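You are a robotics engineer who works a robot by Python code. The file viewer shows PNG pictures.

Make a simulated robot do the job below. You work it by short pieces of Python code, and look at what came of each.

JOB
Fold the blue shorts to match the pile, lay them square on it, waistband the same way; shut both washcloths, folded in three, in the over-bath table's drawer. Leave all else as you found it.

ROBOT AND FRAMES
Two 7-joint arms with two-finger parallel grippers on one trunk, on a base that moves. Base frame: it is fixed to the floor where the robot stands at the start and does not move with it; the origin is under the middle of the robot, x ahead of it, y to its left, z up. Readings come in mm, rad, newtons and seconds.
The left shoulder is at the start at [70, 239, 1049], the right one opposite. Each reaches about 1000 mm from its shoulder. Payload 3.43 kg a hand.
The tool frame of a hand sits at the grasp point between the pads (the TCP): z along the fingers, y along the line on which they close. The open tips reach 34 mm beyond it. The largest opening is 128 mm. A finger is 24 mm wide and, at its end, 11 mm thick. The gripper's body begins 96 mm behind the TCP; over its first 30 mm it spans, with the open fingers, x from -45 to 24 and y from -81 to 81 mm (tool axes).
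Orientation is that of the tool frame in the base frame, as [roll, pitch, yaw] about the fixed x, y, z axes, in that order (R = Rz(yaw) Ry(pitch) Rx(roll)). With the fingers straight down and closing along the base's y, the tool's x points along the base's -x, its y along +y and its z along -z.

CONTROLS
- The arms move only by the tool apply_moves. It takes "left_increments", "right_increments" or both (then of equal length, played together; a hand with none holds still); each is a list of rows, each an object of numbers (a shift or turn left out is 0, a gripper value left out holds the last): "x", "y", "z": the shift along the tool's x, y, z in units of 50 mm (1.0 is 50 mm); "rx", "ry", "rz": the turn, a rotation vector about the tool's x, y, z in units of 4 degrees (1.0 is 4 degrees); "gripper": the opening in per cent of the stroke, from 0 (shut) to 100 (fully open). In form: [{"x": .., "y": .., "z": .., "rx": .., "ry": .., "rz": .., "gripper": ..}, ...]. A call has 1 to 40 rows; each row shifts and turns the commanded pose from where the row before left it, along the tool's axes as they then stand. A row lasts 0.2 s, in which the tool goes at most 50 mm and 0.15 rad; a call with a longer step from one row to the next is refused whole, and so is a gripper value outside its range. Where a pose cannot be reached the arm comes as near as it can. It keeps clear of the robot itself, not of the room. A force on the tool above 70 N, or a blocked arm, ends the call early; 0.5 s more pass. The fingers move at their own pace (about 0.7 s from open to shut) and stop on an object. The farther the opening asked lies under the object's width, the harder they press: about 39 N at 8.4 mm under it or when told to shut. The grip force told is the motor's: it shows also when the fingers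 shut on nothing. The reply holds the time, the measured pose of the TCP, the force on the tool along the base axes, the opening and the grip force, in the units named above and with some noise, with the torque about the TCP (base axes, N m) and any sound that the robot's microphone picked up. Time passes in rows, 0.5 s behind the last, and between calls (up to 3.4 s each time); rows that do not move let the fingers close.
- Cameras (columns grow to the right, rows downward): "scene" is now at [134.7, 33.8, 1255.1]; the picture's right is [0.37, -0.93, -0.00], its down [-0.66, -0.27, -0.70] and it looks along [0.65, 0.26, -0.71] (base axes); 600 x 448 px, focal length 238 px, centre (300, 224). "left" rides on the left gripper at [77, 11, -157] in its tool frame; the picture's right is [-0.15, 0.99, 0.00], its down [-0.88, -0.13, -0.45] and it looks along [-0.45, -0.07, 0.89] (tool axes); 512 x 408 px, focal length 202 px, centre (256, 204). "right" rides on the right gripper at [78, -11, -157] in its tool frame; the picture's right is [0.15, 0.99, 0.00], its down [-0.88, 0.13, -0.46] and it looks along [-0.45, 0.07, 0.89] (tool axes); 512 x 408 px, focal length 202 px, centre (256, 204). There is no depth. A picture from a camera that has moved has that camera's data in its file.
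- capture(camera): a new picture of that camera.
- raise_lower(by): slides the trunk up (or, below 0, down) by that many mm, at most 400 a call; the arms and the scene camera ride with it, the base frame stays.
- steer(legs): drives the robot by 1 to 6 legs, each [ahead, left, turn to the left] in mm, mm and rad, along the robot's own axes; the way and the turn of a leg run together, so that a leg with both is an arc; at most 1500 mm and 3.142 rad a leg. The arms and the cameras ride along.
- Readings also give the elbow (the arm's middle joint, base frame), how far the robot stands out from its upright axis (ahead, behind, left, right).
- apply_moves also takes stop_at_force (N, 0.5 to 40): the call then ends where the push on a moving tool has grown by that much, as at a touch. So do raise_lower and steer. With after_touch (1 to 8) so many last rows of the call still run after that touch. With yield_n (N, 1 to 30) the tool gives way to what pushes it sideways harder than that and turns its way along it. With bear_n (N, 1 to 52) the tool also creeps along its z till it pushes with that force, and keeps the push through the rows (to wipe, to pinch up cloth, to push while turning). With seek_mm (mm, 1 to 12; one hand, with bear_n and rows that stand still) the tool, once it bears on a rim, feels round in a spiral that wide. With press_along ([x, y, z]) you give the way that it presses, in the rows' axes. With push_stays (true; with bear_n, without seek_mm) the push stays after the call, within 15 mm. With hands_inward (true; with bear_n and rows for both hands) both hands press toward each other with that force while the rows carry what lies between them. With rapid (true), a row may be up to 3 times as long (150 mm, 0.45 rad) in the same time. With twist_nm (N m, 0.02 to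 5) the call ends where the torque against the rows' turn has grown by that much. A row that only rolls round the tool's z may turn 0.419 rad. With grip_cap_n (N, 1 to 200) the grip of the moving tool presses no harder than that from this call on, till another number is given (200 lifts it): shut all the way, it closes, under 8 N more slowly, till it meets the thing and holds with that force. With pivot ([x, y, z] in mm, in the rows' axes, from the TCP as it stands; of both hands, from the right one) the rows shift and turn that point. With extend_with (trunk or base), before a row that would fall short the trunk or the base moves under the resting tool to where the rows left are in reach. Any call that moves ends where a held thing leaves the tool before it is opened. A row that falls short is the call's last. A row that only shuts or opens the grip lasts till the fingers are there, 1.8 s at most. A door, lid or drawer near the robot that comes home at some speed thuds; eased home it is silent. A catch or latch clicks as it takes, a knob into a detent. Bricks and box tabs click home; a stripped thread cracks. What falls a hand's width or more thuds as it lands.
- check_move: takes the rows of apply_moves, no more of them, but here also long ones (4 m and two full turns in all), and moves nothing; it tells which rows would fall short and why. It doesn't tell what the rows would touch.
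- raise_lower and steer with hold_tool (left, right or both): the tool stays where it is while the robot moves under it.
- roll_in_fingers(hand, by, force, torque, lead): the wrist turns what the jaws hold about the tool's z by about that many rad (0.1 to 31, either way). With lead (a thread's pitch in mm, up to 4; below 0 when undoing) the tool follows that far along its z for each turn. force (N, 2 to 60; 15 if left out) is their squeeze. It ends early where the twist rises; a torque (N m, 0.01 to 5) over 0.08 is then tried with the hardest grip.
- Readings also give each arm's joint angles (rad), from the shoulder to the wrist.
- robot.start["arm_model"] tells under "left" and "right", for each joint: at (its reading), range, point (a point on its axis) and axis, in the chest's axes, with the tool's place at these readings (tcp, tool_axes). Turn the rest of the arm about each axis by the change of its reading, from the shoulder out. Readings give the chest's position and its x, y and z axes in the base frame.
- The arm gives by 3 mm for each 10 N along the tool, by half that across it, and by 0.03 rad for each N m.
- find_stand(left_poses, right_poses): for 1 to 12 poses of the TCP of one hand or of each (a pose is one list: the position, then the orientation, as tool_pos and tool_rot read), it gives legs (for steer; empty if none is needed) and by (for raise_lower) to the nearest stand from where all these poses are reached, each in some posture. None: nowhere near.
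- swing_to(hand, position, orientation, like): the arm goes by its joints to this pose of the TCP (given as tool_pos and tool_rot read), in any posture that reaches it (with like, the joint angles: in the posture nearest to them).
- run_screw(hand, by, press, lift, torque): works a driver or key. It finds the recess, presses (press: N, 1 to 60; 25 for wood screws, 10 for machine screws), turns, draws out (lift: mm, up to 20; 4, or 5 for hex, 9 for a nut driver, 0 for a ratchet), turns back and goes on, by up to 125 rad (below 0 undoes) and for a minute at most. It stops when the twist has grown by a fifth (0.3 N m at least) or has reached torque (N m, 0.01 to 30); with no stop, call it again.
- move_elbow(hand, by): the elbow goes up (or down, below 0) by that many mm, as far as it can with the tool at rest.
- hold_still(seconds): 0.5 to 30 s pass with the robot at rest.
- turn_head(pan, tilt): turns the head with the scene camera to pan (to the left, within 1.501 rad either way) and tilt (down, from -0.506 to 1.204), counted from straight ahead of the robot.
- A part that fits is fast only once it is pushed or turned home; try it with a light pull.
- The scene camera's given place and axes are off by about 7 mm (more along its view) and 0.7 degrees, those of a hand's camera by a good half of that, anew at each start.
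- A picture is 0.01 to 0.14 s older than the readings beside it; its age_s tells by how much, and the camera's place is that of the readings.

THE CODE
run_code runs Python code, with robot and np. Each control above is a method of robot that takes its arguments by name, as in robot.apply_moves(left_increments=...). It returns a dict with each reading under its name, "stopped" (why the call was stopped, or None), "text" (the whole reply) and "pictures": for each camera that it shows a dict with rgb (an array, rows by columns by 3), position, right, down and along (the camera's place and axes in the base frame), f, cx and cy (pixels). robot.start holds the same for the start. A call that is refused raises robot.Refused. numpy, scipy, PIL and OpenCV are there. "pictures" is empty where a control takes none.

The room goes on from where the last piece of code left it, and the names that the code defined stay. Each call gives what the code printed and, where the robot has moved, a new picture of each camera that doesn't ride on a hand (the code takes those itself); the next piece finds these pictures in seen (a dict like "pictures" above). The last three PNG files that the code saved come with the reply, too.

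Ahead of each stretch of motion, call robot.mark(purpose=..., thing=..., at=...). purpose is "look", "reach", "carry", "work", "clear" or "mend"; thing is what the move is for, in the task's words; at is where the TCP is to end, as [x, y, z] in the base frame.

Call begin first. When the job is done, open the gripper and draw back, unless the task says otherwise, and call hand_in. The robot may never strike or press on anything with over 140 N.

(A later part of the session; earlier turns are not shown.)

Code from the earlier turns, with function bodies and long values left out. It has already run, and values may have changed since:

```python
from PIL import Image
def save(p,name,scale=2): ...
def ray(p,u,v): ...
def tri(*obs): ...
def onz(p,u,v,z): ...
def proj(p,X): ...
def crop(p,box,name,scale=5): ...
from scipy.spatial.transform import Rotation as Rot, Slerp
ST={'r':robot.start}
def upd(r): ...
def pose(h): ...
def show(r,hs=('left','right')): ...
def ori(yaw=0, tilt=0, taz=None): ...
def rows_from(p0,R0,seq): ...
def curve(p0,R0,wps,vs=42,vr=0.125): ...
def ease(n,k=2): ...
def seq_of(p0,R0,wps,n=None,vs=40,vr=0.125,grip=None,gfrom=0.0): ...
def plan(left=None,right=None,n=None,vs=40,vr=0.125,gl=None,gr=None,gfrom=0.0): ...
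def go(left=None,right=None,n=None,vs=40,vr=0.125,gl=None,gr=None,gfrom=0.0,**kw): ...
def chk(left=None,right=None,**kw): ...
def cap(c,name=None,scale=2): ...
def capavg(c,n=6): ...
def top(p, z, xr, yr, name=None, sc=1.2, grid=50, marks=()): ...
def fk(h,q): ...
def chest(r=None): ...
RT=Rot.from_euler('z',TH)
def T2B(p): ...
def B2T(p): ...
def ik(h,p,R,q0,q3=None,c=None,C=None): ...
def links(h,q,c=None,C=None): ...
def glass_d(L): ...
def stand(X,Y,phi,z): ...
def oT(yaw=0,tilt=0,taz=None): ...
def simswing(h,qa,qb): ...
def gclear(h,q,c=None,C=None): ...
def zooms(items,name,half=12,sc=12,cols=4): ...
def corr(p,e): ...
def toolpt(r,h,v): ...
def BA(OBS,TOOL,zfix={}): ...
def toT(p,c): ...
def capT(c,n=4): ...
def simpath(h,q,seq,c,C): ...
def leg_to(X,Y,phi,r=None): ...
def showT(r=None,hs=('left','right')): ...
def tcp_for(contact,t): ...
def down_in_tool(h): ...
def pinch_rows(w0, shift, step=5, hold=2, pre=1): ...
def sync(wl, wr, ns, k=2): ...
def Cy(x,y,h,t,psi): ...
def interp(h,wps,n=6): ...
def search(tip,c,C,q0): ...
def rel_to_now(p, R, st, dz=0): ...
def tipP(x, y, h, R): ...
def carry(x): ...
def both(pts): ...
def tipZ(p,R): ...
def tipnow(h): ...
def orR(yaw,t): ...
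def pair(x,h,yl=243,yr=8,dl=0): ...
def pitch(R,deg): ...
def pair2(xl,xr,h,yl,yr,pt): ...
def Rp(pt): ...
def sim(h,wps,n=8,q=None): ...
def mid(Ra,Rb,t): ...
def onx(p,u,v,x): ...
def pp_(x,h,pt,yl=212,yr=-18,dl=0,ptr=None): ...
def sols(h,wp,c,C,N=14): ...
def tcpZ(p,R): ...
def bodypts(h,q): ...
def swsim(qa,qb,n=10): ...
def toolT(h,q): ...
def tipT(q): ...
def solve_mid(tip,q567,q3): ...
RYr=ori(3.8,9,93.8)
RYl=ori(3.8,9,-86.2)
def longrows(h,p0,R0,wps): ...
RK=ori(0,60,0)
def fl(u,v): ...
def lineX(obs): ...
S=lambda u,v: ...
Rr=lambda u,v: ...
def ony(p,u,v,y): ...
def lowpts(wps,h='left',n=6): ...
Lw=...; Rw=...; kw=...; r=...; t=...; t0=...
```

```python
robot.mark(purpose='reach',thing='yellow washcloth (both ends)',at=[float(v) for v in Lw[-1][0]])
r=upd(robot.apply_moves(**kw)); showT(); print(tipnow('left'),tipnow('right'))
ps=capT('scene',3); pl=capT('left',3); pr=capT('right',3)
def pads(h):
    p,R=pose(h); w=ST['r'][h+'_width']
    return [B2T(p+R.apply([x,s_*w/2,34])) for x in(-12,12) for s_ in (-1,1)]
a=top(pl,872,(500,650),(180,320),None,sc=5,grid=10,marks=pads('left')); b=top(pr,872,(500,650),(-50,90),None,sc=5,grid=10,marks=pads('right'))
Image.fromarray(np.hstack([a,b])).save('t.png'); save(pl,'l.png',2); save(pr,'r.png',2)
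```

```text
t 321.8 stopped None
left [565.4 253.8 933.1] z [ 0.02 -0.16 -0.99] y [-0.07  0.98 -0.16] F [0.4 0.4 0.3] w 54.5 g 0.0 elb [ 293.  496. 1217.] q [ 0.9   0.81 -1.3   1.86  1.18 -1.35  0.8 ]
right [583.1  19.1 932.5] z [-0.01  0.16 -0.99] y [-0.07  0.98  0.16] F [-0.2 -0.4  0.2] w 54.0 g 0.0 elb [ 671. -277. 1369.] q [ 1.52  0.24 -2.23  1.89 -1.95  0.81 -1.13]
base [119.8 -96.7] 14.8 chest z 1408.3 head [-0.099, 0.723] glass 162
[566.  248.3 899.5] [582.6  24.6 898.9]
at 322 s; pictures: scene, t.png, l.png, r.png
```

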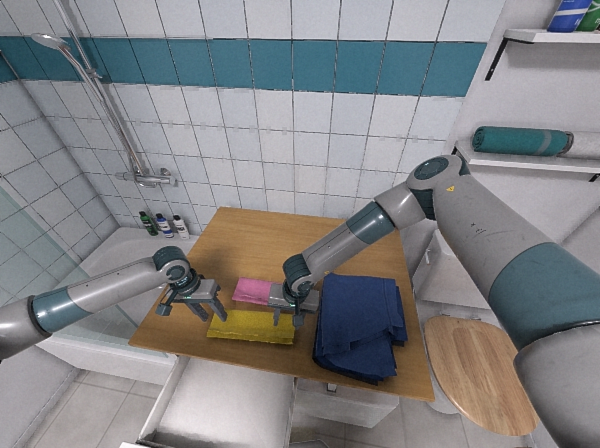

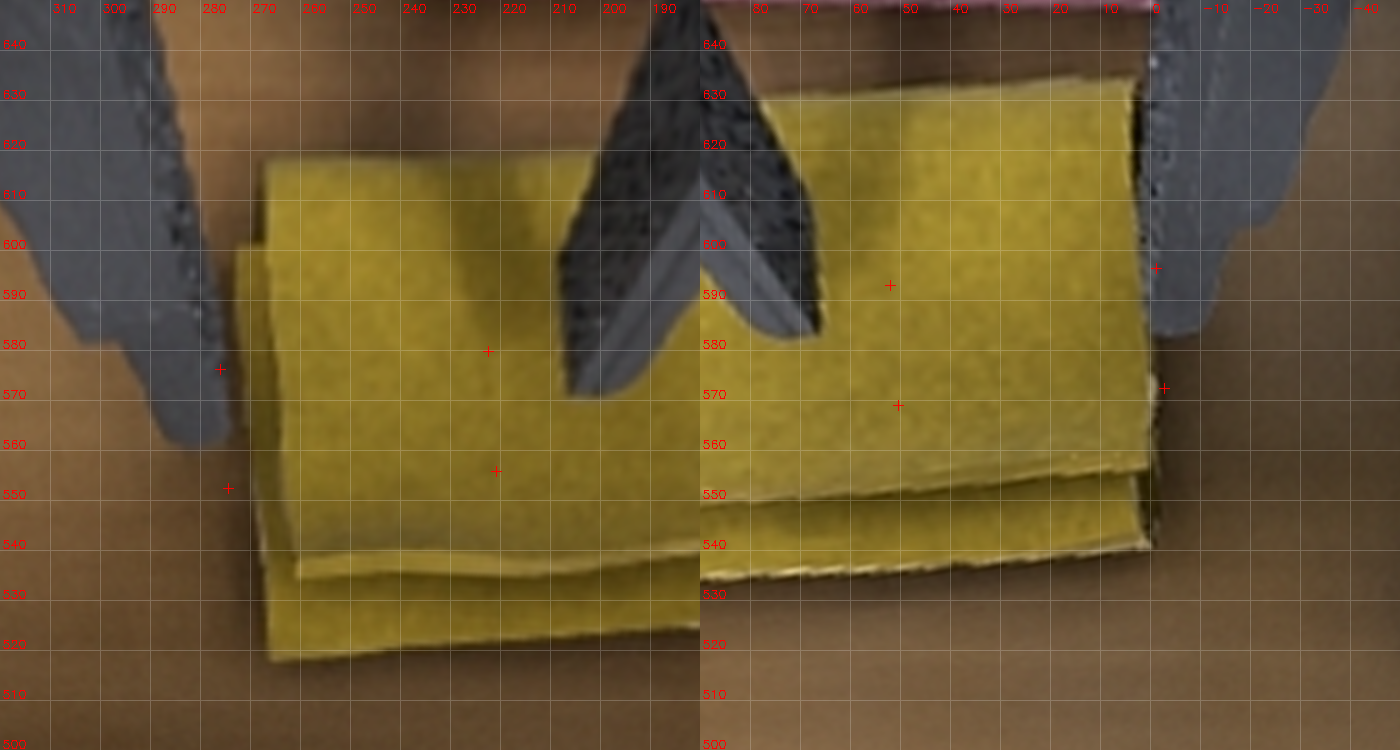

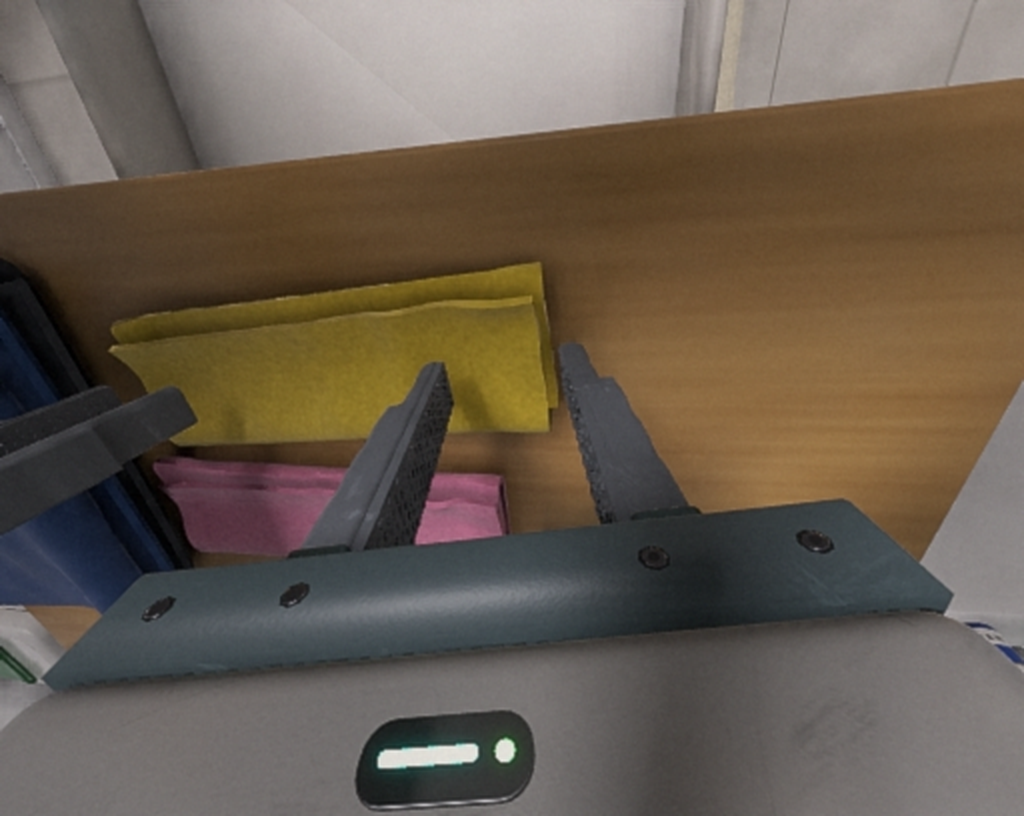

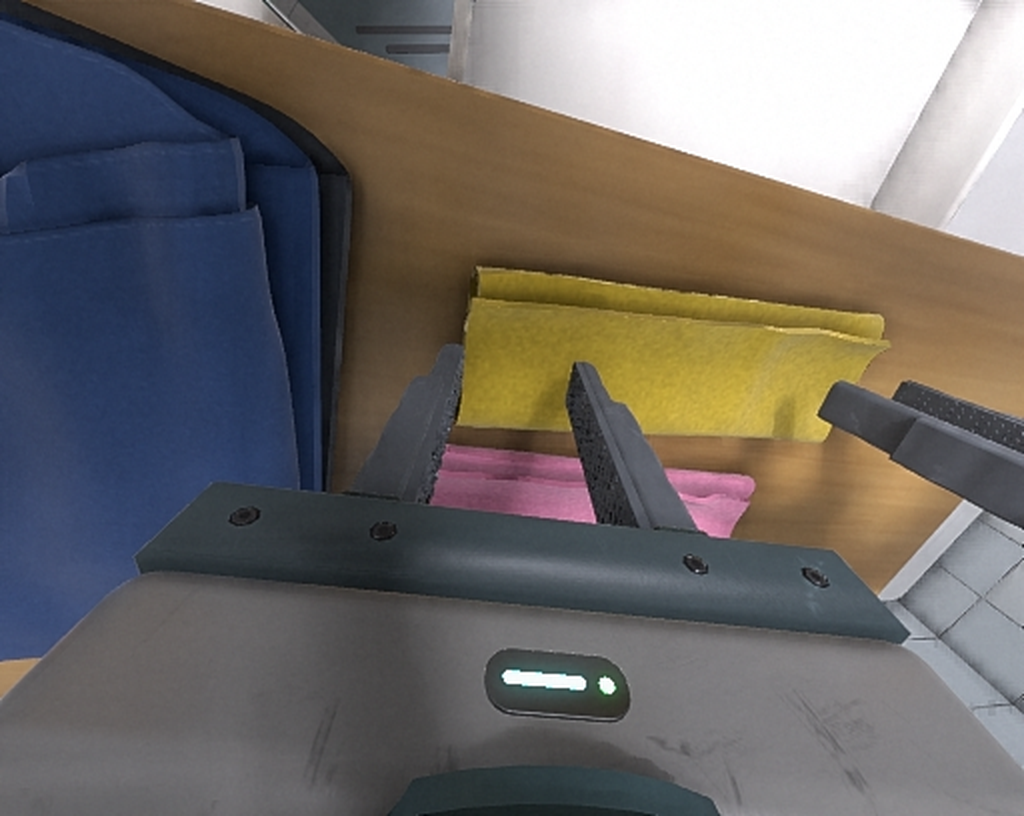

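```python
def pinch_rows_h(h,w0,sgn,step=5,hold=3,wend=12):
    # close with the inner finger standing still; the shift is level
    R=pose(h)[1]; yv=R.apply([0,1,0]); hv=np.array([yv[0],yv[1],0]); hv/=np.linalg.norm(hv); d=R.inv().apply(hv)*sgn
    ws=list(np.arange(w0-step,wend+1,-step))+[0]; rows=[{}]; last=w0
    for w in ws:
        s_=(last-max(w,wend))/2/50; last=max(w,wend)
        rows.append({'gripper':float(w/1.28),'x':float(d[0]*s_),'y':float(d[1]*s_),'z':float(d[2]*s_)})
    return rows+[{} for _ in range(hold)]
def end_pinch(wl,wr,w0=54):
    r=go(left=[wl],right=[wr],n=4)
    r=upd(robot.apply_moves(left_increments=[{} for _ in range(5)],right_increments=[{} for _ in range(5)],bear_n=8,push_stays=True)); showT(); print(tipnow('left'),tipnow('right'))
    return r
robot.mark(purpose='work',thing='yellow washcloth: pinch both ends',at=[float(v) for v in tipP(567,228,5,RYl)[0]])
r=end_pinch(tipP(566,249,10,RYl),tipP(584,23,10,RYr))
pl=capT('left',2); pr=capT('right',2); crop(pl,(170,110,330,240),'l.png',6); crop(pr,(190,110,350,240),'r.png',6)
```

```text
t 324.2 stopped None
left [565.4 253.  899.5] z [ 0.01 -0.15 -0.99] y [-0.07  0.99 -0.15] F [-0.1  1.4  5.7] w 54.2 g 0.0 elb [ 295.  487. 1202.] q [ 0.86  0.78 -1.32  1.79  1.14 -1.31  0.78]
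right [584.7  17.9 899.5] z [-0.01  0.16 -0.99] y [-0.06  0.99  0.16] F [-0.2 -2.1  6.2] w 54.0 g 0.1 elb [ 665. -284. 1330.] q [ 1.43  0.25 -2.2   1.83 -2.    0.84 -1.17]
base [119.8 -96.7] 14.8 chest z 1407.8 head [-0.099, 0.723] glass 166
[565.7 247.8 865.9] [584.5  23.1 865.9]
at 324 s; pictures: scene, l.png, r.png
```

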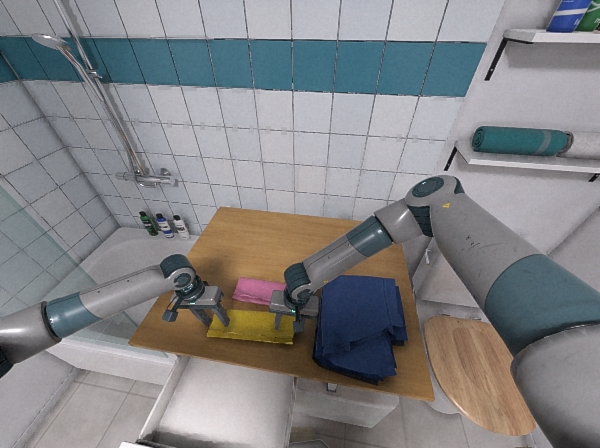

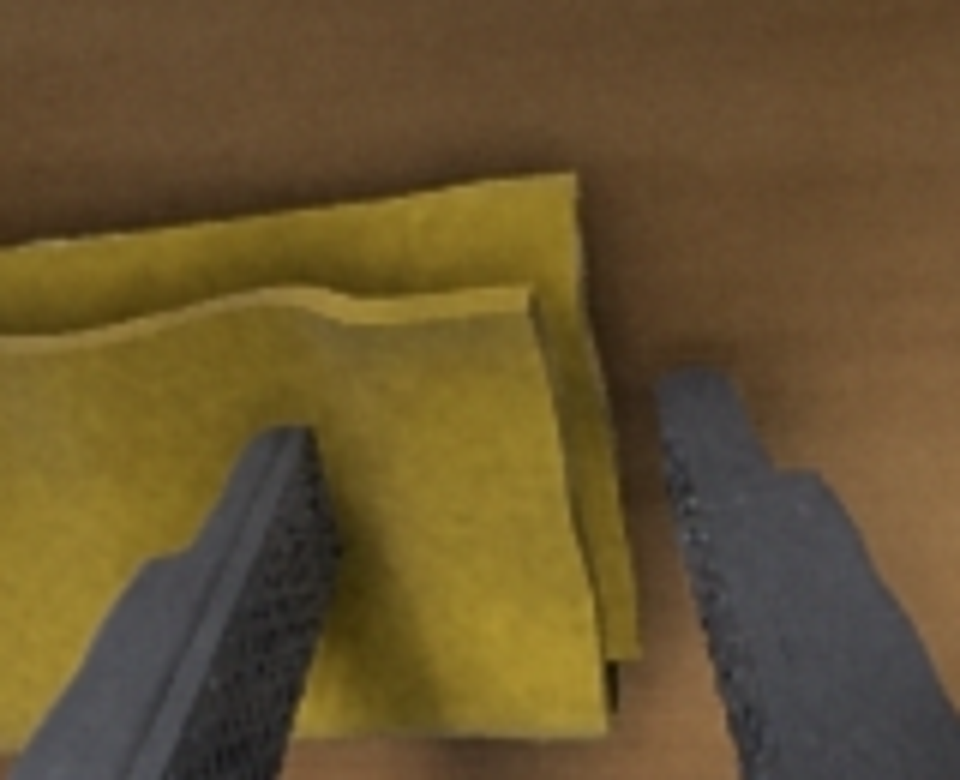

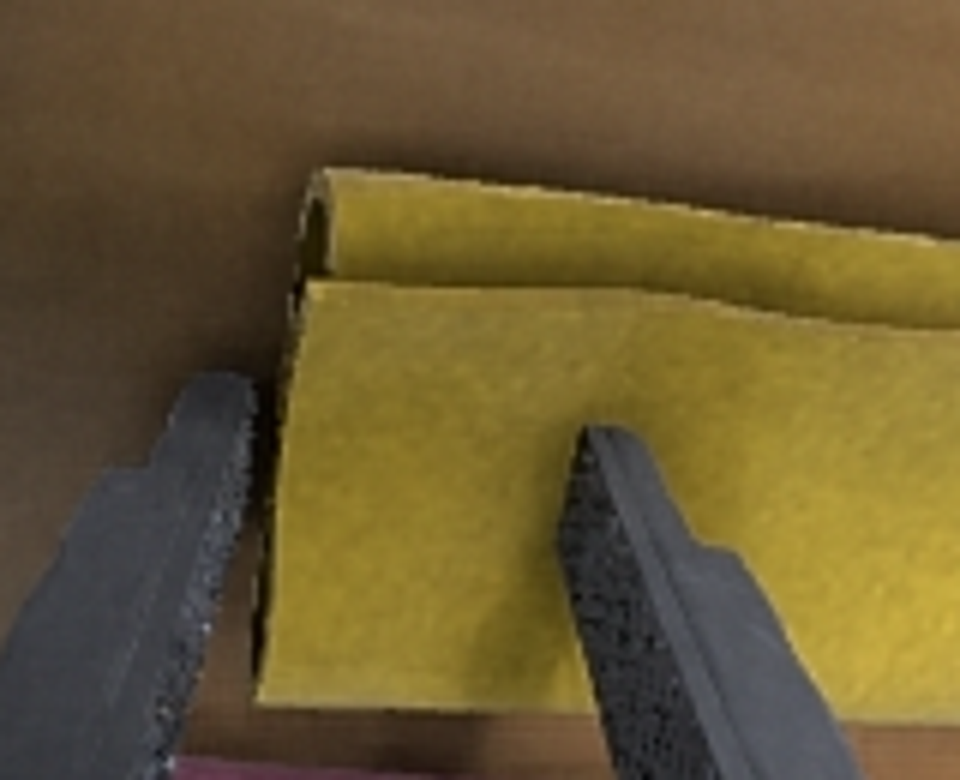

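```python
r=upd(robot.apply_moves(left_increments=pinch_rows_h('left',54,-1),right_increments=pinch_rows_h('right',54,1),bear_n=8)); showT(); print(tipnow('left'),tipnow('right'))
ps=capT('scene',3); pl=capT('left',2); pr=capT('right',2); crop(pl,(130,110,330,240),'l.png',6); crop(pr,(190,110,390,240),'r.png',6); crop(ps,(190,270,320,360),'s.png',8)
```

```text
t 327.0 stopped None
left [567.5 232.2 902.5] z [ 0.01 -0.16 -0.99] y [-0.06  0.99 -0.16] F [0.1 2.9 9.5] w 9.6 g 36.9 elb [ 304.  478. 1196.] q [ 0.86  0.75 -1.32  1.81  1.13 -1.33  0.81]
right [583.   39.9 903.1] z [-0.    0.15 -0.99] y [-0.07  0.99  0.15] F [-0.6 -1.9  8.7] w 10.1 g 38.4 elb [ 663. -264. 1329.] q [ 1.43  0.2  -2.18  1.79 -1.97  0.86 -1.18]
base [119.8 -96.7] 14.8 chest z 1407.6 head [-0.099, 0.723] glass 173
[567.9 226.8 868.9] [582.9  45.  869.5]
at 327 s; pictures: scene, l.png, r.png, s.png
```

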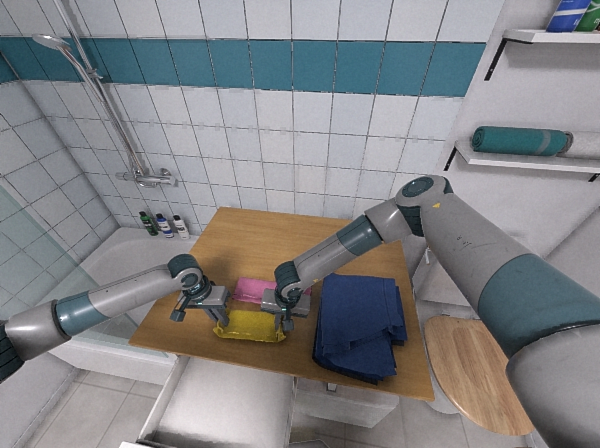

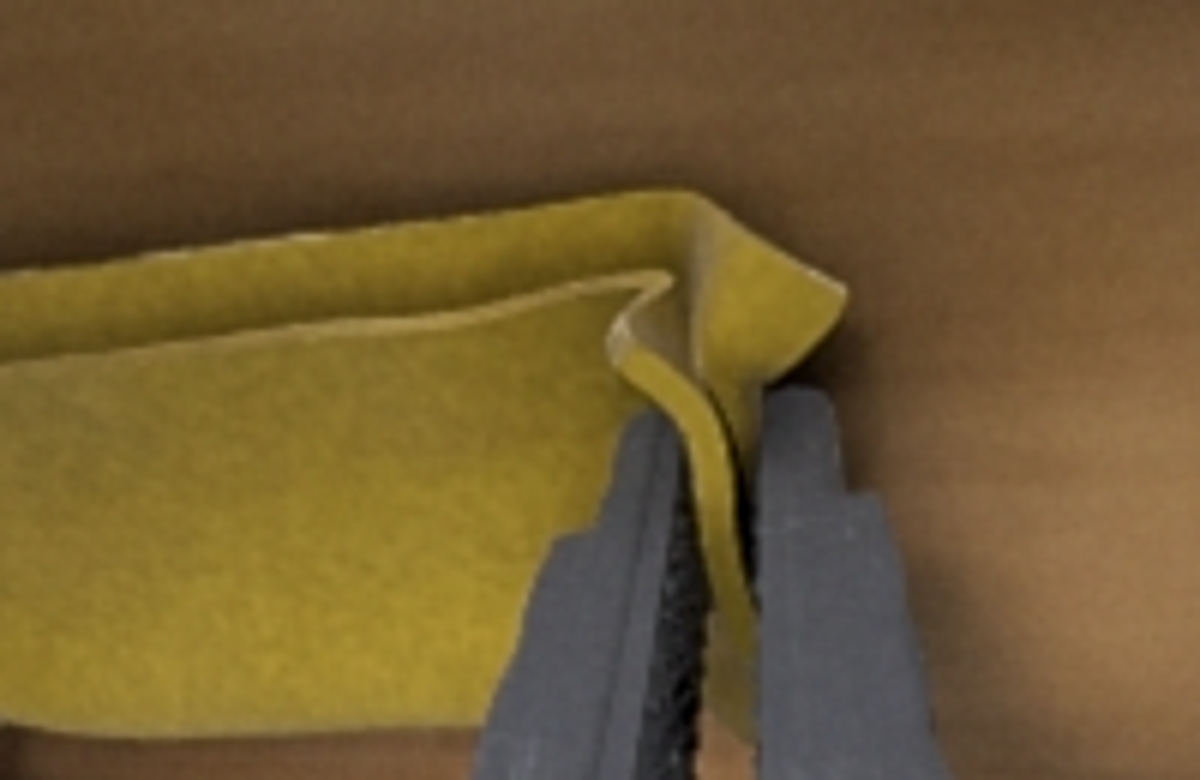

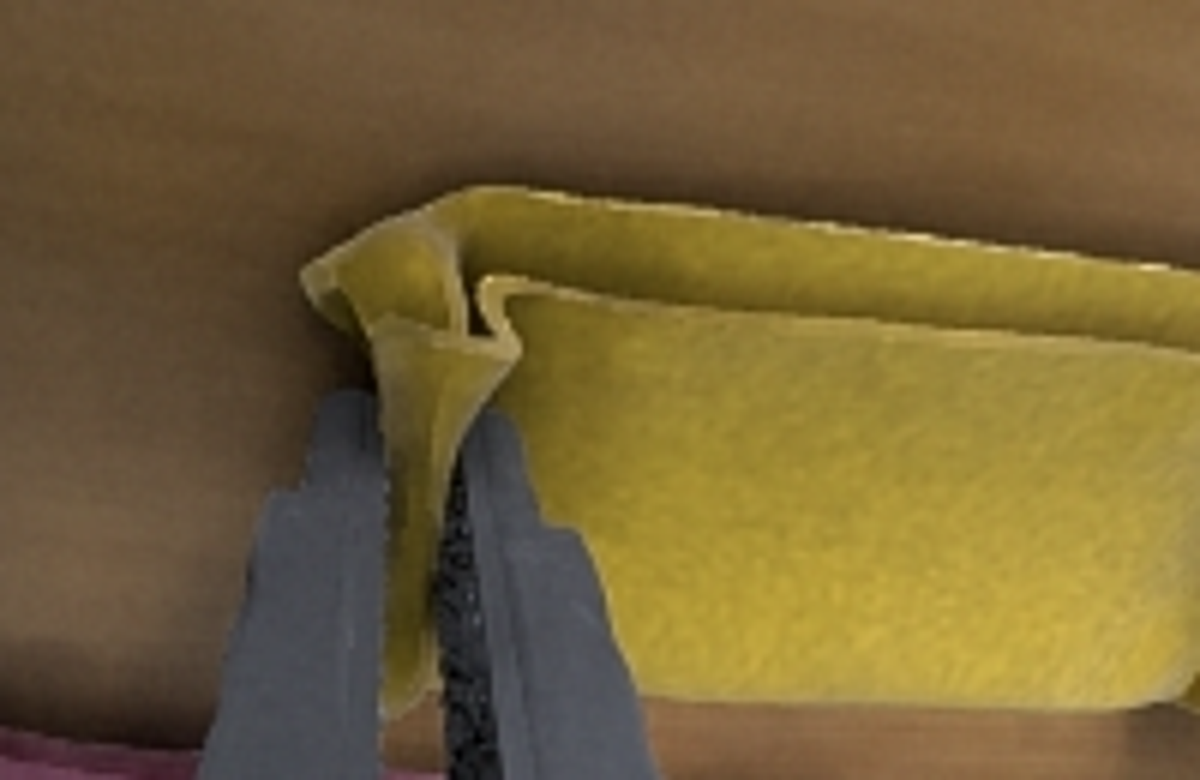

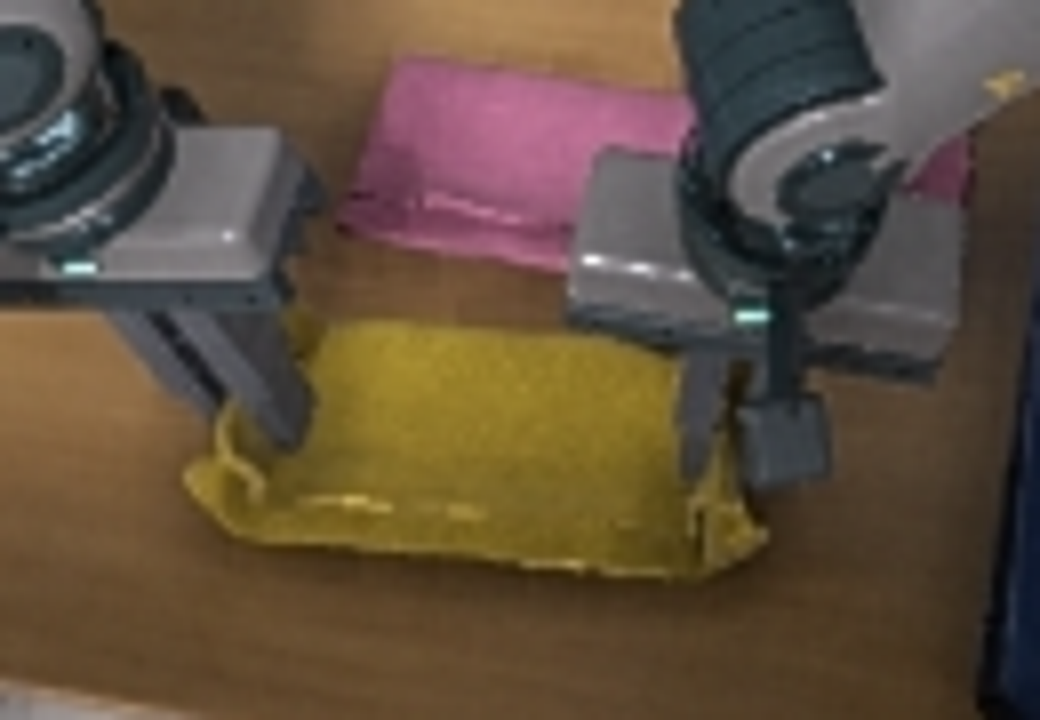

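```python
tl=tipnow('left'); tr=tipnow('right')
def carry_wp(cx,cy,z,dyaw,pt,tl,tr,Rl,Rr,spread=0):
    c0=(tl+tr)/2; Rz=Rot.from_euler('z',dyaw,degrees=True); out=[]
    for t_,R,sg in ((tl,Rl,1),(tr,Rr,-1)):
        d=t_-c0; d[2]=0; d=Rz.apply(d)*(1+spread/2/np.linalg.norm(d))
        out.append(tipZ([cx+d[0],cy+d[1],z],pitch(Rz*R,pt)))
    return out
c0=(tl+tr)/2; print(c0)
A_=(tl,tr,RYl,RYr)
W=[carry_wp(c0[0]-4,c0[1],898,0,0,*A_),carry_wp(490,150,915,-2.5,-3,*A_,2),carry_wp(402,162,890,-4.4,-6,*A_,2),carry_wp(396,163,825,-4.4,-8,*A_,2),carry_wp(424,163,775,-4.4,-10,*A_,2)]
Lw=[w[0] for w in W]; Rw=[w[1] for w in W]
sim('left',Lw,n=2)
kw=sync(Lw,Rw,[3,4,4,3,3]); t=robot.check_move(**kw)['text']; print(t)
if 'every row' in t:
    robot.mark(purpose='carry',thing="yellow washcloth into the drawer",at=[float(v) for v in carry_wp(427,163,750,-4.4,-10,*A_)[0][0]])
    r=upd(robot.apply_moves(**kw)); showT(); print(tipnow('left'),tipnow('right'))
    ps=capT('scene',3); pl=capT('left',2); pr=capT('right',2); save(pl,'l.png',2); save(pr,'r.png',2); crop(ps,(130,300,330,448),'s.png',6)
```

```text
[575.4 135.9 869.2]
0 [ 0.87  0.76 -1.31  1.83  1.14 -1.35  0.82] e 0.2 margin 0.66 5 elb [ 305.  482. 1202.] wr [ 563.  269. 1150.] glass 171
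1 [ 0.89  0.77 -1.3   1.86  1.16 -1.37  0.84] e 0.3 margin 0.64 5 elb [ 305.  485. 1208.] wr [ 561.  269. 1165.] glass 170
2 [ 0.86  0.86 -1.31  2.    1.12 -1.35  0.87] e 0.2 margin 0.52 3 elb [ 272.  506. 1217.] wr [ 516.  276. 1173.] glass 185
3 [ 0.82  0.95 -1.31  2.13  1.08 -1.33  0.89] e 0.2 margin 0.39 3 elb [ 238.  524. 1228.] wr [ 472.  284. 1181.] glass 204
4 [ 0.75  1.04 -1.33  2.22  0.99 -1.26  0.91] e 0.0 margin 0.3 3 elb [ 200.  536. 1233.] wr [ 423.  290. 1168.] glass 231
5 [ 0.66  1.12 -1.36  2.29  0.88 -1.19  0.92] e 0.0 margin 0.22 3 elb [ 162.  546. 1242.] wr [ 374.  296. 1155.] glass 261
6 [ 0.61  1.1  -1.38  2.23  0.81 -1.12  0.92] e 0.0 margin 0.28 3 elb [ 157.  540. 1229.] wr [ 366.  297. 1122.] glass 267
7 [ 0.56  1.08 -1.4   2.17  0.74 -1.05  0.91] e 0.0 margin 0.34 3 elb [ 153.  534. 1215.] wr [ 359.  297. 1089.] glass 273
8 [ 0.54  1.04 -1.4   2.09  0.71 -1.    0.89] e 0.2 margin 0.42 3 elb [ 160.  526. 1201.] wr [ 368.  297. 1064.] glass 267
9 [ 0.53  1.   -1.41  2.01  0.69 -0.96  0.87] e 0.2 margin 0.51 3 elb [ 168.  517. 1186.] wr [ 378.  297. 1038.] glass 262
every row is in reach
t 331.7 stopped None
left [416.9 260.4 805.7] z [ 0.16 -0.15 -0.97] y [ 0.04  0.99 -0.15] F [ 1.   0.1 -0.1] w 9.1 g 35.1 elb [ 168.  516. 1185.] q [ 0.53  0.99 -1.41  2.01  0.69 -0.97  0.88]
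right [418.4  66.2 805.1] z [ 0.17  0.16 -0.97] y [-0.01  0.99  0.16] F [-0.2  0.8  0.1] w 9.8 g 37.6 elb [ 594. -169. 1205.] q [ 1.13 -0.06 -2.3   1.84 -2.51  1.16 -0.54]
base [119.8 -96.7] 14.8 chest z 1407.8 head [-0.099, 0.723] glass 263
[422.4 255.1 772.6] [424.1  71.5 772. ]
at 333 s; pictures: scene, l.png, r.png, s.png
```

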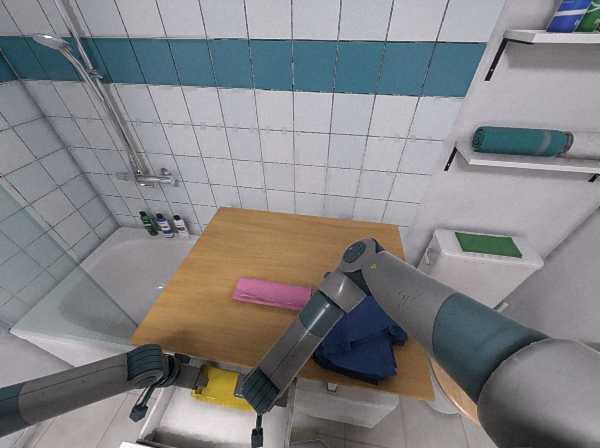

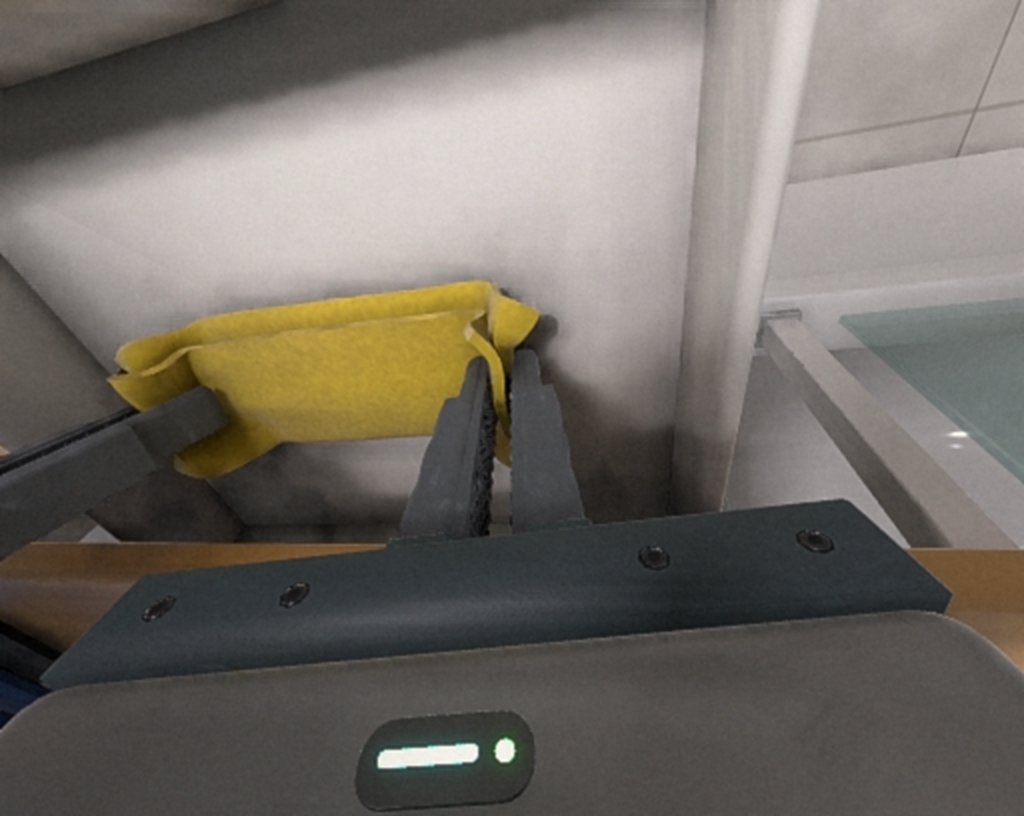

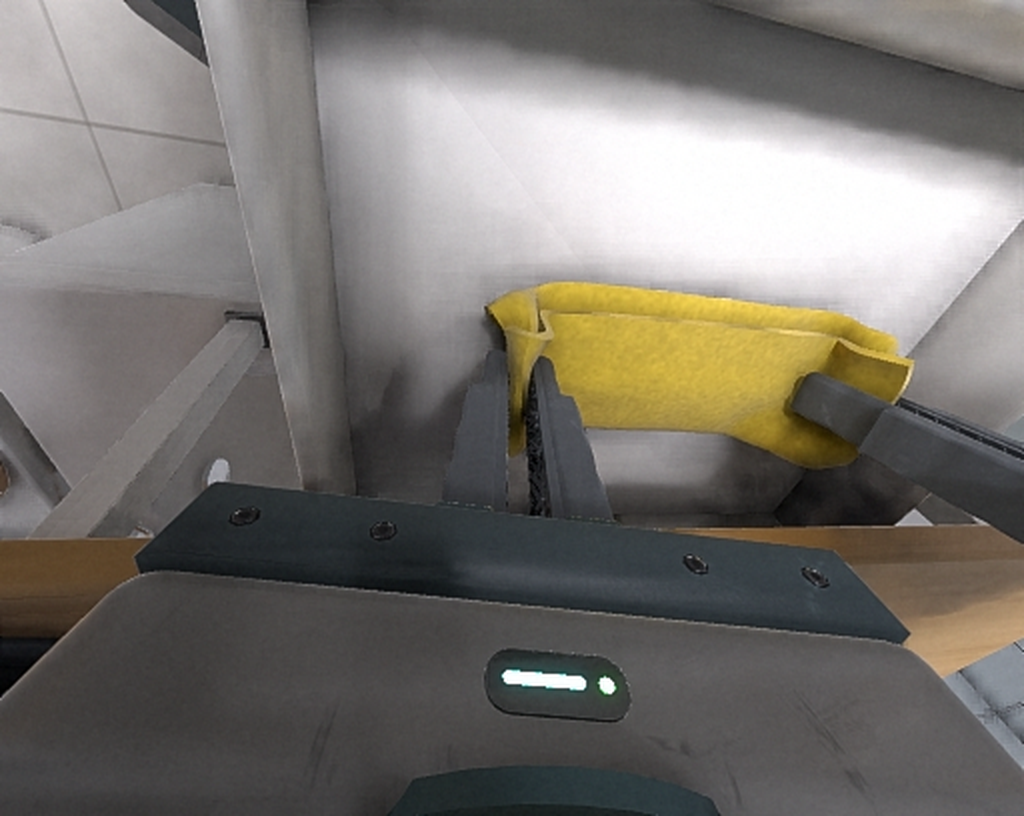

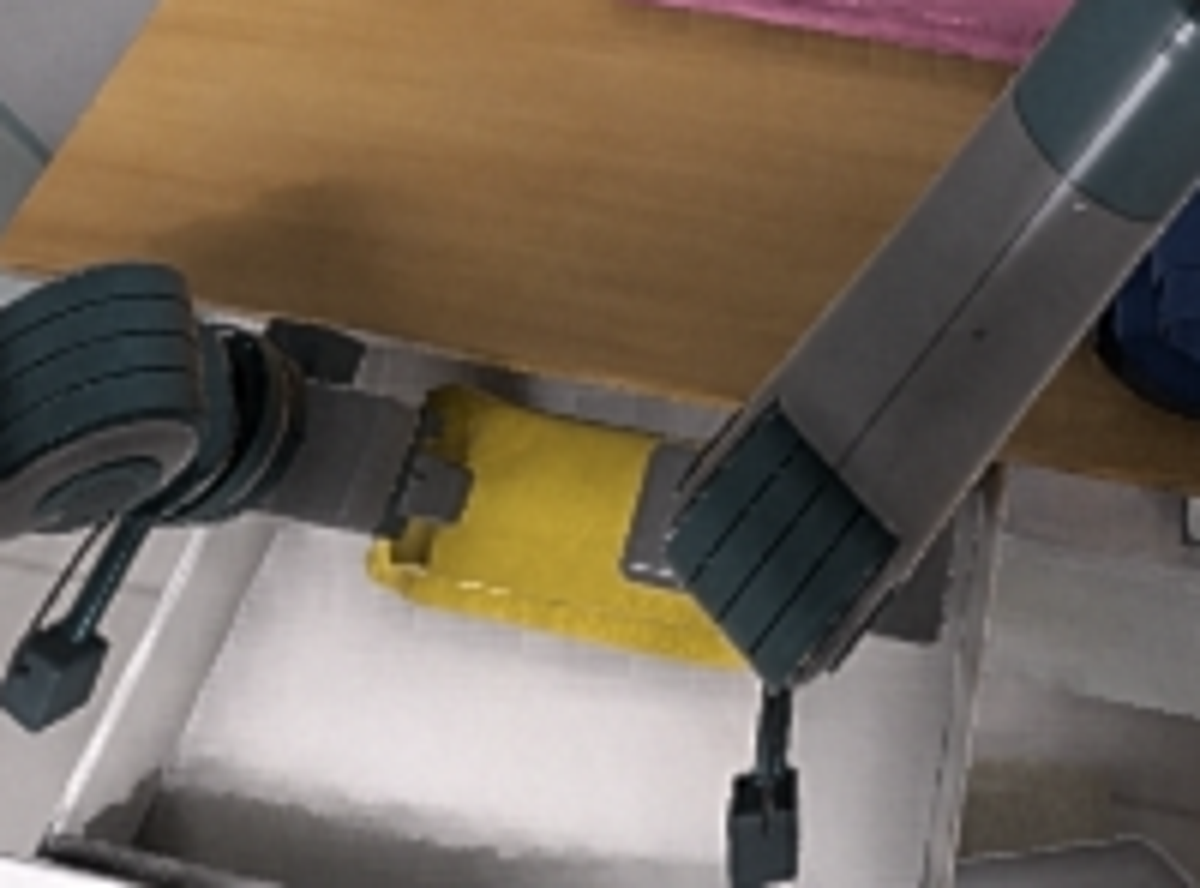

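```python
print('left bottom',lineX([(pl,706/2,0),(pl,672/2,480/2),(pr,1020/2,222/2),(pr,915/2,345/2)]))
print('right bottom',lineX([(pl,0,255/2),(pl,110/2,372/2),(pr,311/2,40/2),(pr,355/2,490/2)]))
print('back corner',onz(pr,777/2,513/2,746),onz(pl,247/2,525/2,746),'front bottom',onz(pl,0,90/2,746),onz(pl,275/2,0,746),onz(pr,700/2,0,746),onz(pr,1020/2,90/2,746))
print('near nose',onz(pl,487/2,281/2,758),onz(pr,545/2,283/2,758))
```

```text
left bottom [345.9 743.7]
right bottom [-15.8 750.9]
back corner [576.4 346.4 746. ] [578.  -23.1 746. ] front bottom [270.3  52.4 746. ] [269.6 194.2 746. ] [276.3 121.  746. ] [277.  283.2 746. ]
near nose [379.3 253.1 758. ] [383.   81.8 758. ]
at 333 s; pictures: none, as the robot has not moved
```

```python
w=carry_wp(429,163,751,-4.4,-10,*A_,2)
r=go(left=[w[0]],right=[w[1]],n=6,stop_at_force=3.5); showT(); tl2=tipnow('left'); tr2=tipnow('right'); print(tl2,tr2)
pl=capT('left',2); pr=capT('right',2); crop(pl,(30,110,330,260),'l.png',4); crop(pr,(190,110,490,260),'r.png',4)
```

```text
t 334.4 stopped stopped in row 6 (left hand): the force on the tool changed by as much as was asked; the commanded pose now lies on the row's line, as far along as the tool got
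left [420.8 261.3 792.1] z [ 0.17 -0.16 -0.97] y [ 0.04  0.99 -0.15] F [ 1.9 -1.3  1. ] w 9.1 g 34.9 elb [ 169.  512. 1178.] q [ 0.52  0.97 -1.41  1.97  0.68 -0.94  0.86]
right [422.4  65.6 791.8] z [ 0.17  0.16 -0.97] y [-0.02  0.99  0.16] F [-1.4  1.3  2. ] w 9.8 g 37.7 elb [ 591. -171. 1197.] q [ 1.11 -0.06 -2.31  1.81 -2.53  1.14 -0.55]
base [119.8 -96.7] 14.8 chest z 1407.7 head [-0.099, 0.723] glass 261
[426.5 255.9 759. ] [428.3  71.  758.8]
at 335 s; pictures: scene, l.png, r.png
```

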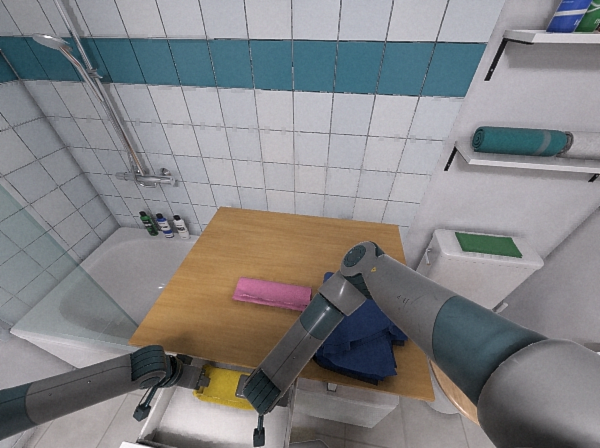

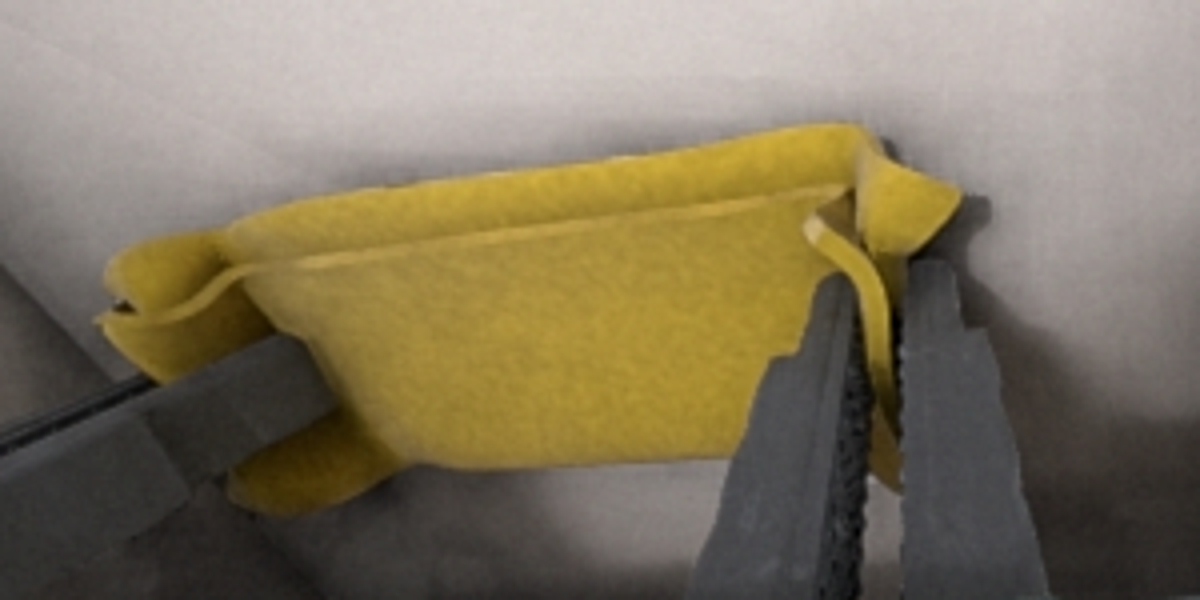

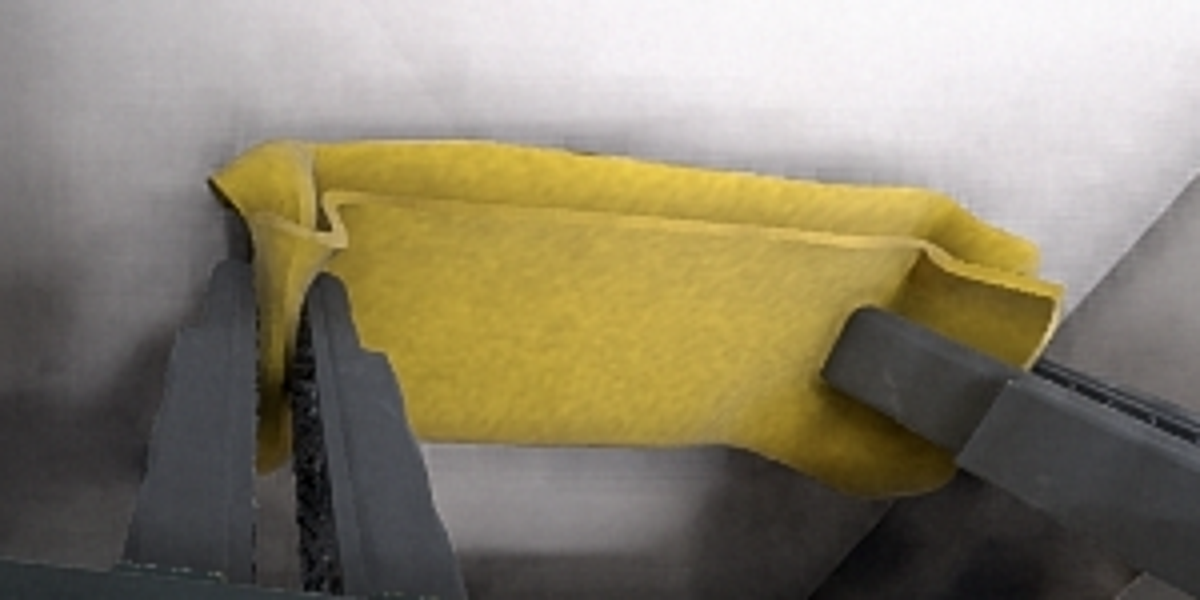

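```python
def Rnow(h): return RT.inv()*pose(h)[1]
def sweep_out(dz=7,dy=34,w=24):
    tl=tipnow('left'); tr=tipnow('right'); Rl=Rnow('left'); Rr_=Rnow('right')
    Lw=[tipZ(tl+[0,8,2],Rl),tipZ(tl+[0,20,dz],Rl),tipZ(tl+[0,7+dy,dz],Rl)]
    Rw=[tipZ(tr+[0,-8,2],Rr_),tipZ(tr+[0,-20,dz],Rr_),tipZ(tr+[0,-7-dy,dz],Rr_)]
    kw=sync(Lw,Rw,[2,2,3])
    for h in ('left','right'):
        for i,row in enumerate(kw[h+'_increments']): row['gripper']=float(min(w,16+4*i)/1.28)
    return kw,Lw
kw,Lw=sweep_out(dy=32)
robot.mark(purpose='work',thing='yellow washcloth: let go and smooth its ends',at=[float(v) for v in Lw[-1][0]])
r=upd(robot.apply_moves(**kw)); showT(); print(tipnow('left'),tipnow('right'))
ps=capT('scene',3); pl=capT('left',2); pr=capT('right',2); crop(pl,(0,110,340,260),'l.png',4); crop(pr,(180,110,512,260),'r.png',4); crop(ps,(130,330,330,448),'s.png',6)
```

```text
t 337.1 stopped None
left [419.4 300.8 799.1] z [ 0.17 -0.15 -0.97] y [ 0.04  0.99 -0.15] F [ 0.8  0.1 -0.7] w 23.8 g 0.5 elb [ 157.  526. 1202.] q [ 0.53  1.04 -1.4   1.95  0.75 -0.88  0.78]
right [421.7  27.1 799.1] z [ 0.17  0.16 -0.97] y [-0.02  0.99  0.16] F [-0.1  0.   0.5] w 24.0 g 0.1 elb [ 599. -214. 1187.] q [ 1.08  0.05 -2.29  1.91 -2.6   1.21 -0.57]
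base [119.8 -96.7] 14.8 chest z 1408.0 head [-0.099, 0.723] glass 238
[425.2 295.5 766. ] [427.6  32.4 766. ]
at 337 s; pictures: scene, l.png, r.png, s.png
```

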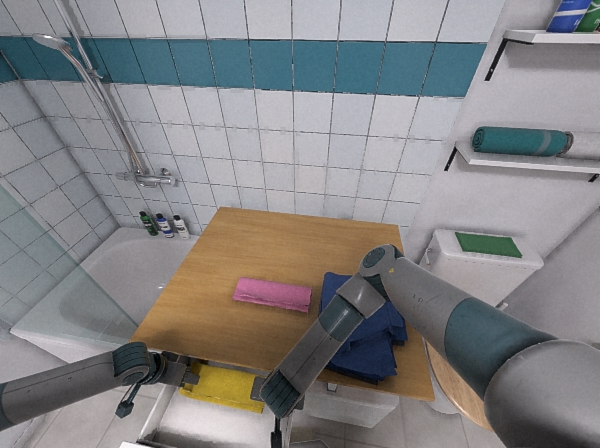

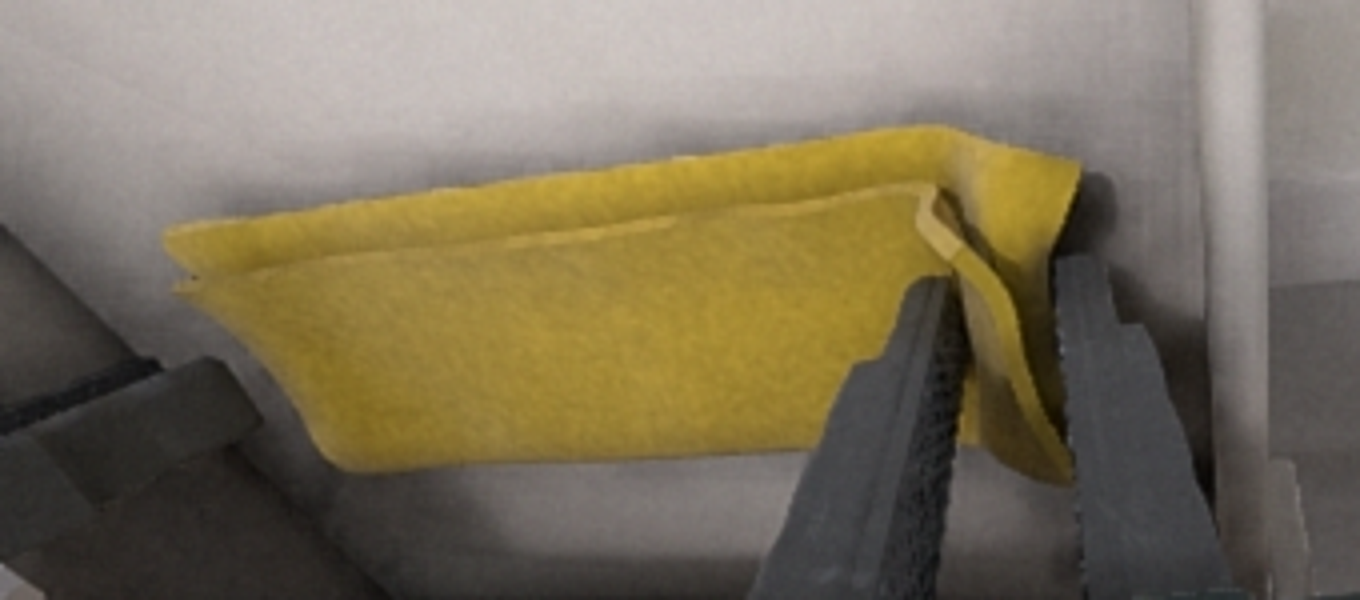

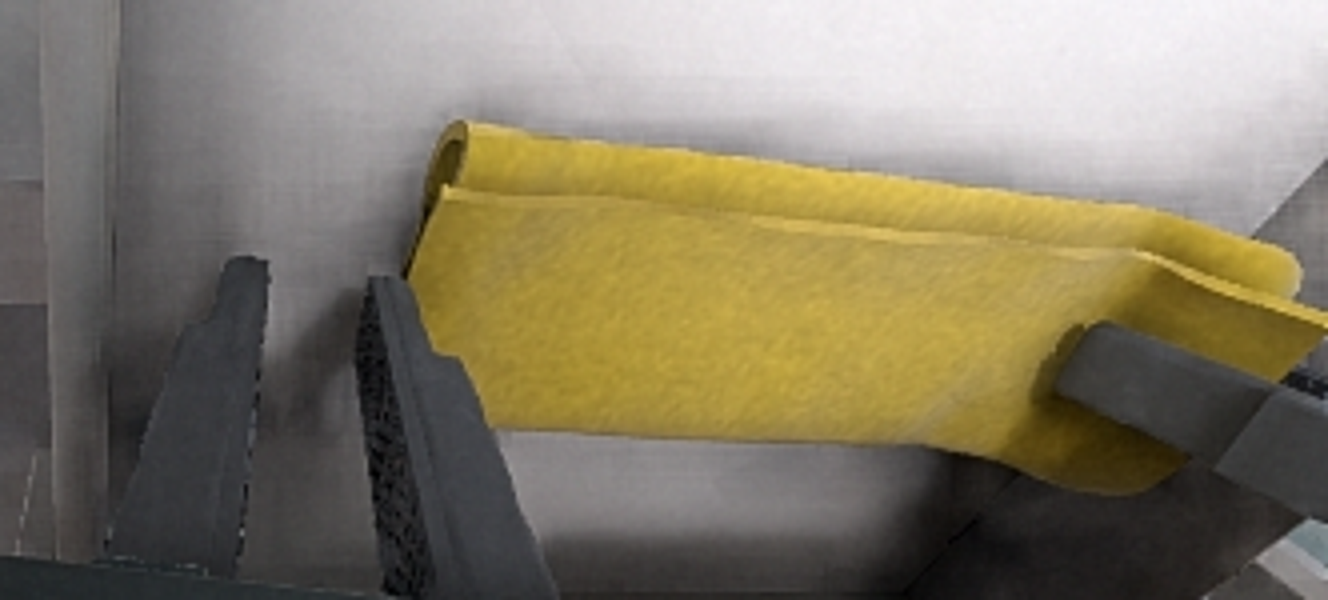

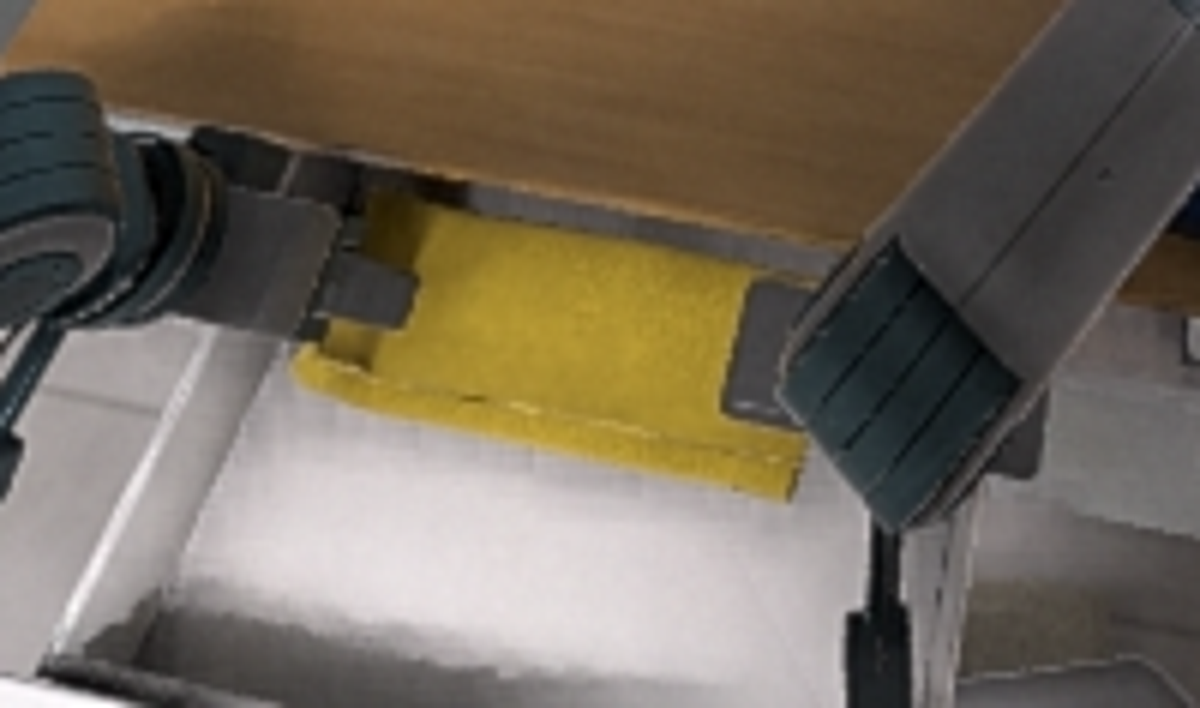

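```python
tl=tipnow('left'); tr=tipnow('right'); Rl=Rnow('left'); Rr_=Rnow('right')
robot.mark(purpose='clear',thing='yellow washcloth',at=[float(v) for v in tipZ(tl+[-12,12,66],Rl)[0]])
r=go(left=[tipZ(tl+[-2,6,20],Rl),tipZ(tl+[-10,10,66],Rl)],right=[tipZ(tr+[-2,0,20],Rr_),tipZ(tr+[-10,-2,66],Rr_)],n=6); showT(); print(tipnow('left'),tipnow('right'))
ps=capT('scene',3); pl=capT('left',2); pr=capT('right',2); crop(pl,(30,110,340,260),'l.png',4); crop(pr,(180,110,512,260),'r.png',4); crop(ps,(130,330,330,448),'s.png',6)
```

```text
t 338.8 stopped None
left [409.4 310.1 865. ] z [ 0.17 -0.15 -0.97] y [ 0.04  0.99 -0.15] F [ 1.4  0.6 -0.5] w 23.8 g 0.5 elb [ 138.  547. 1242.] q [ 0.58  1.15 -1.36  2.12  0.81 -0.96  0.8 ]
right [412.   23.8 864.7] z [ 0.17  0.16 -0.97] y [-0.02  0.99  0.16] F [ 0.1 -0.8  0. ] w 24.0 g 0.1 elb [ 616. -211. 1218.] q [ 1.16  0.05 -2.23  2.09 -2.54  1.33 -0.53]
base [119.8 -96.7] 14.8 chest z 1408.0 head [-0.099, 0.723] glass 237
[415.2 304.9 831.9] [417.9  29.2 831.6]
at 339 s; pictures: scene, l.png, r.png, s.png
```

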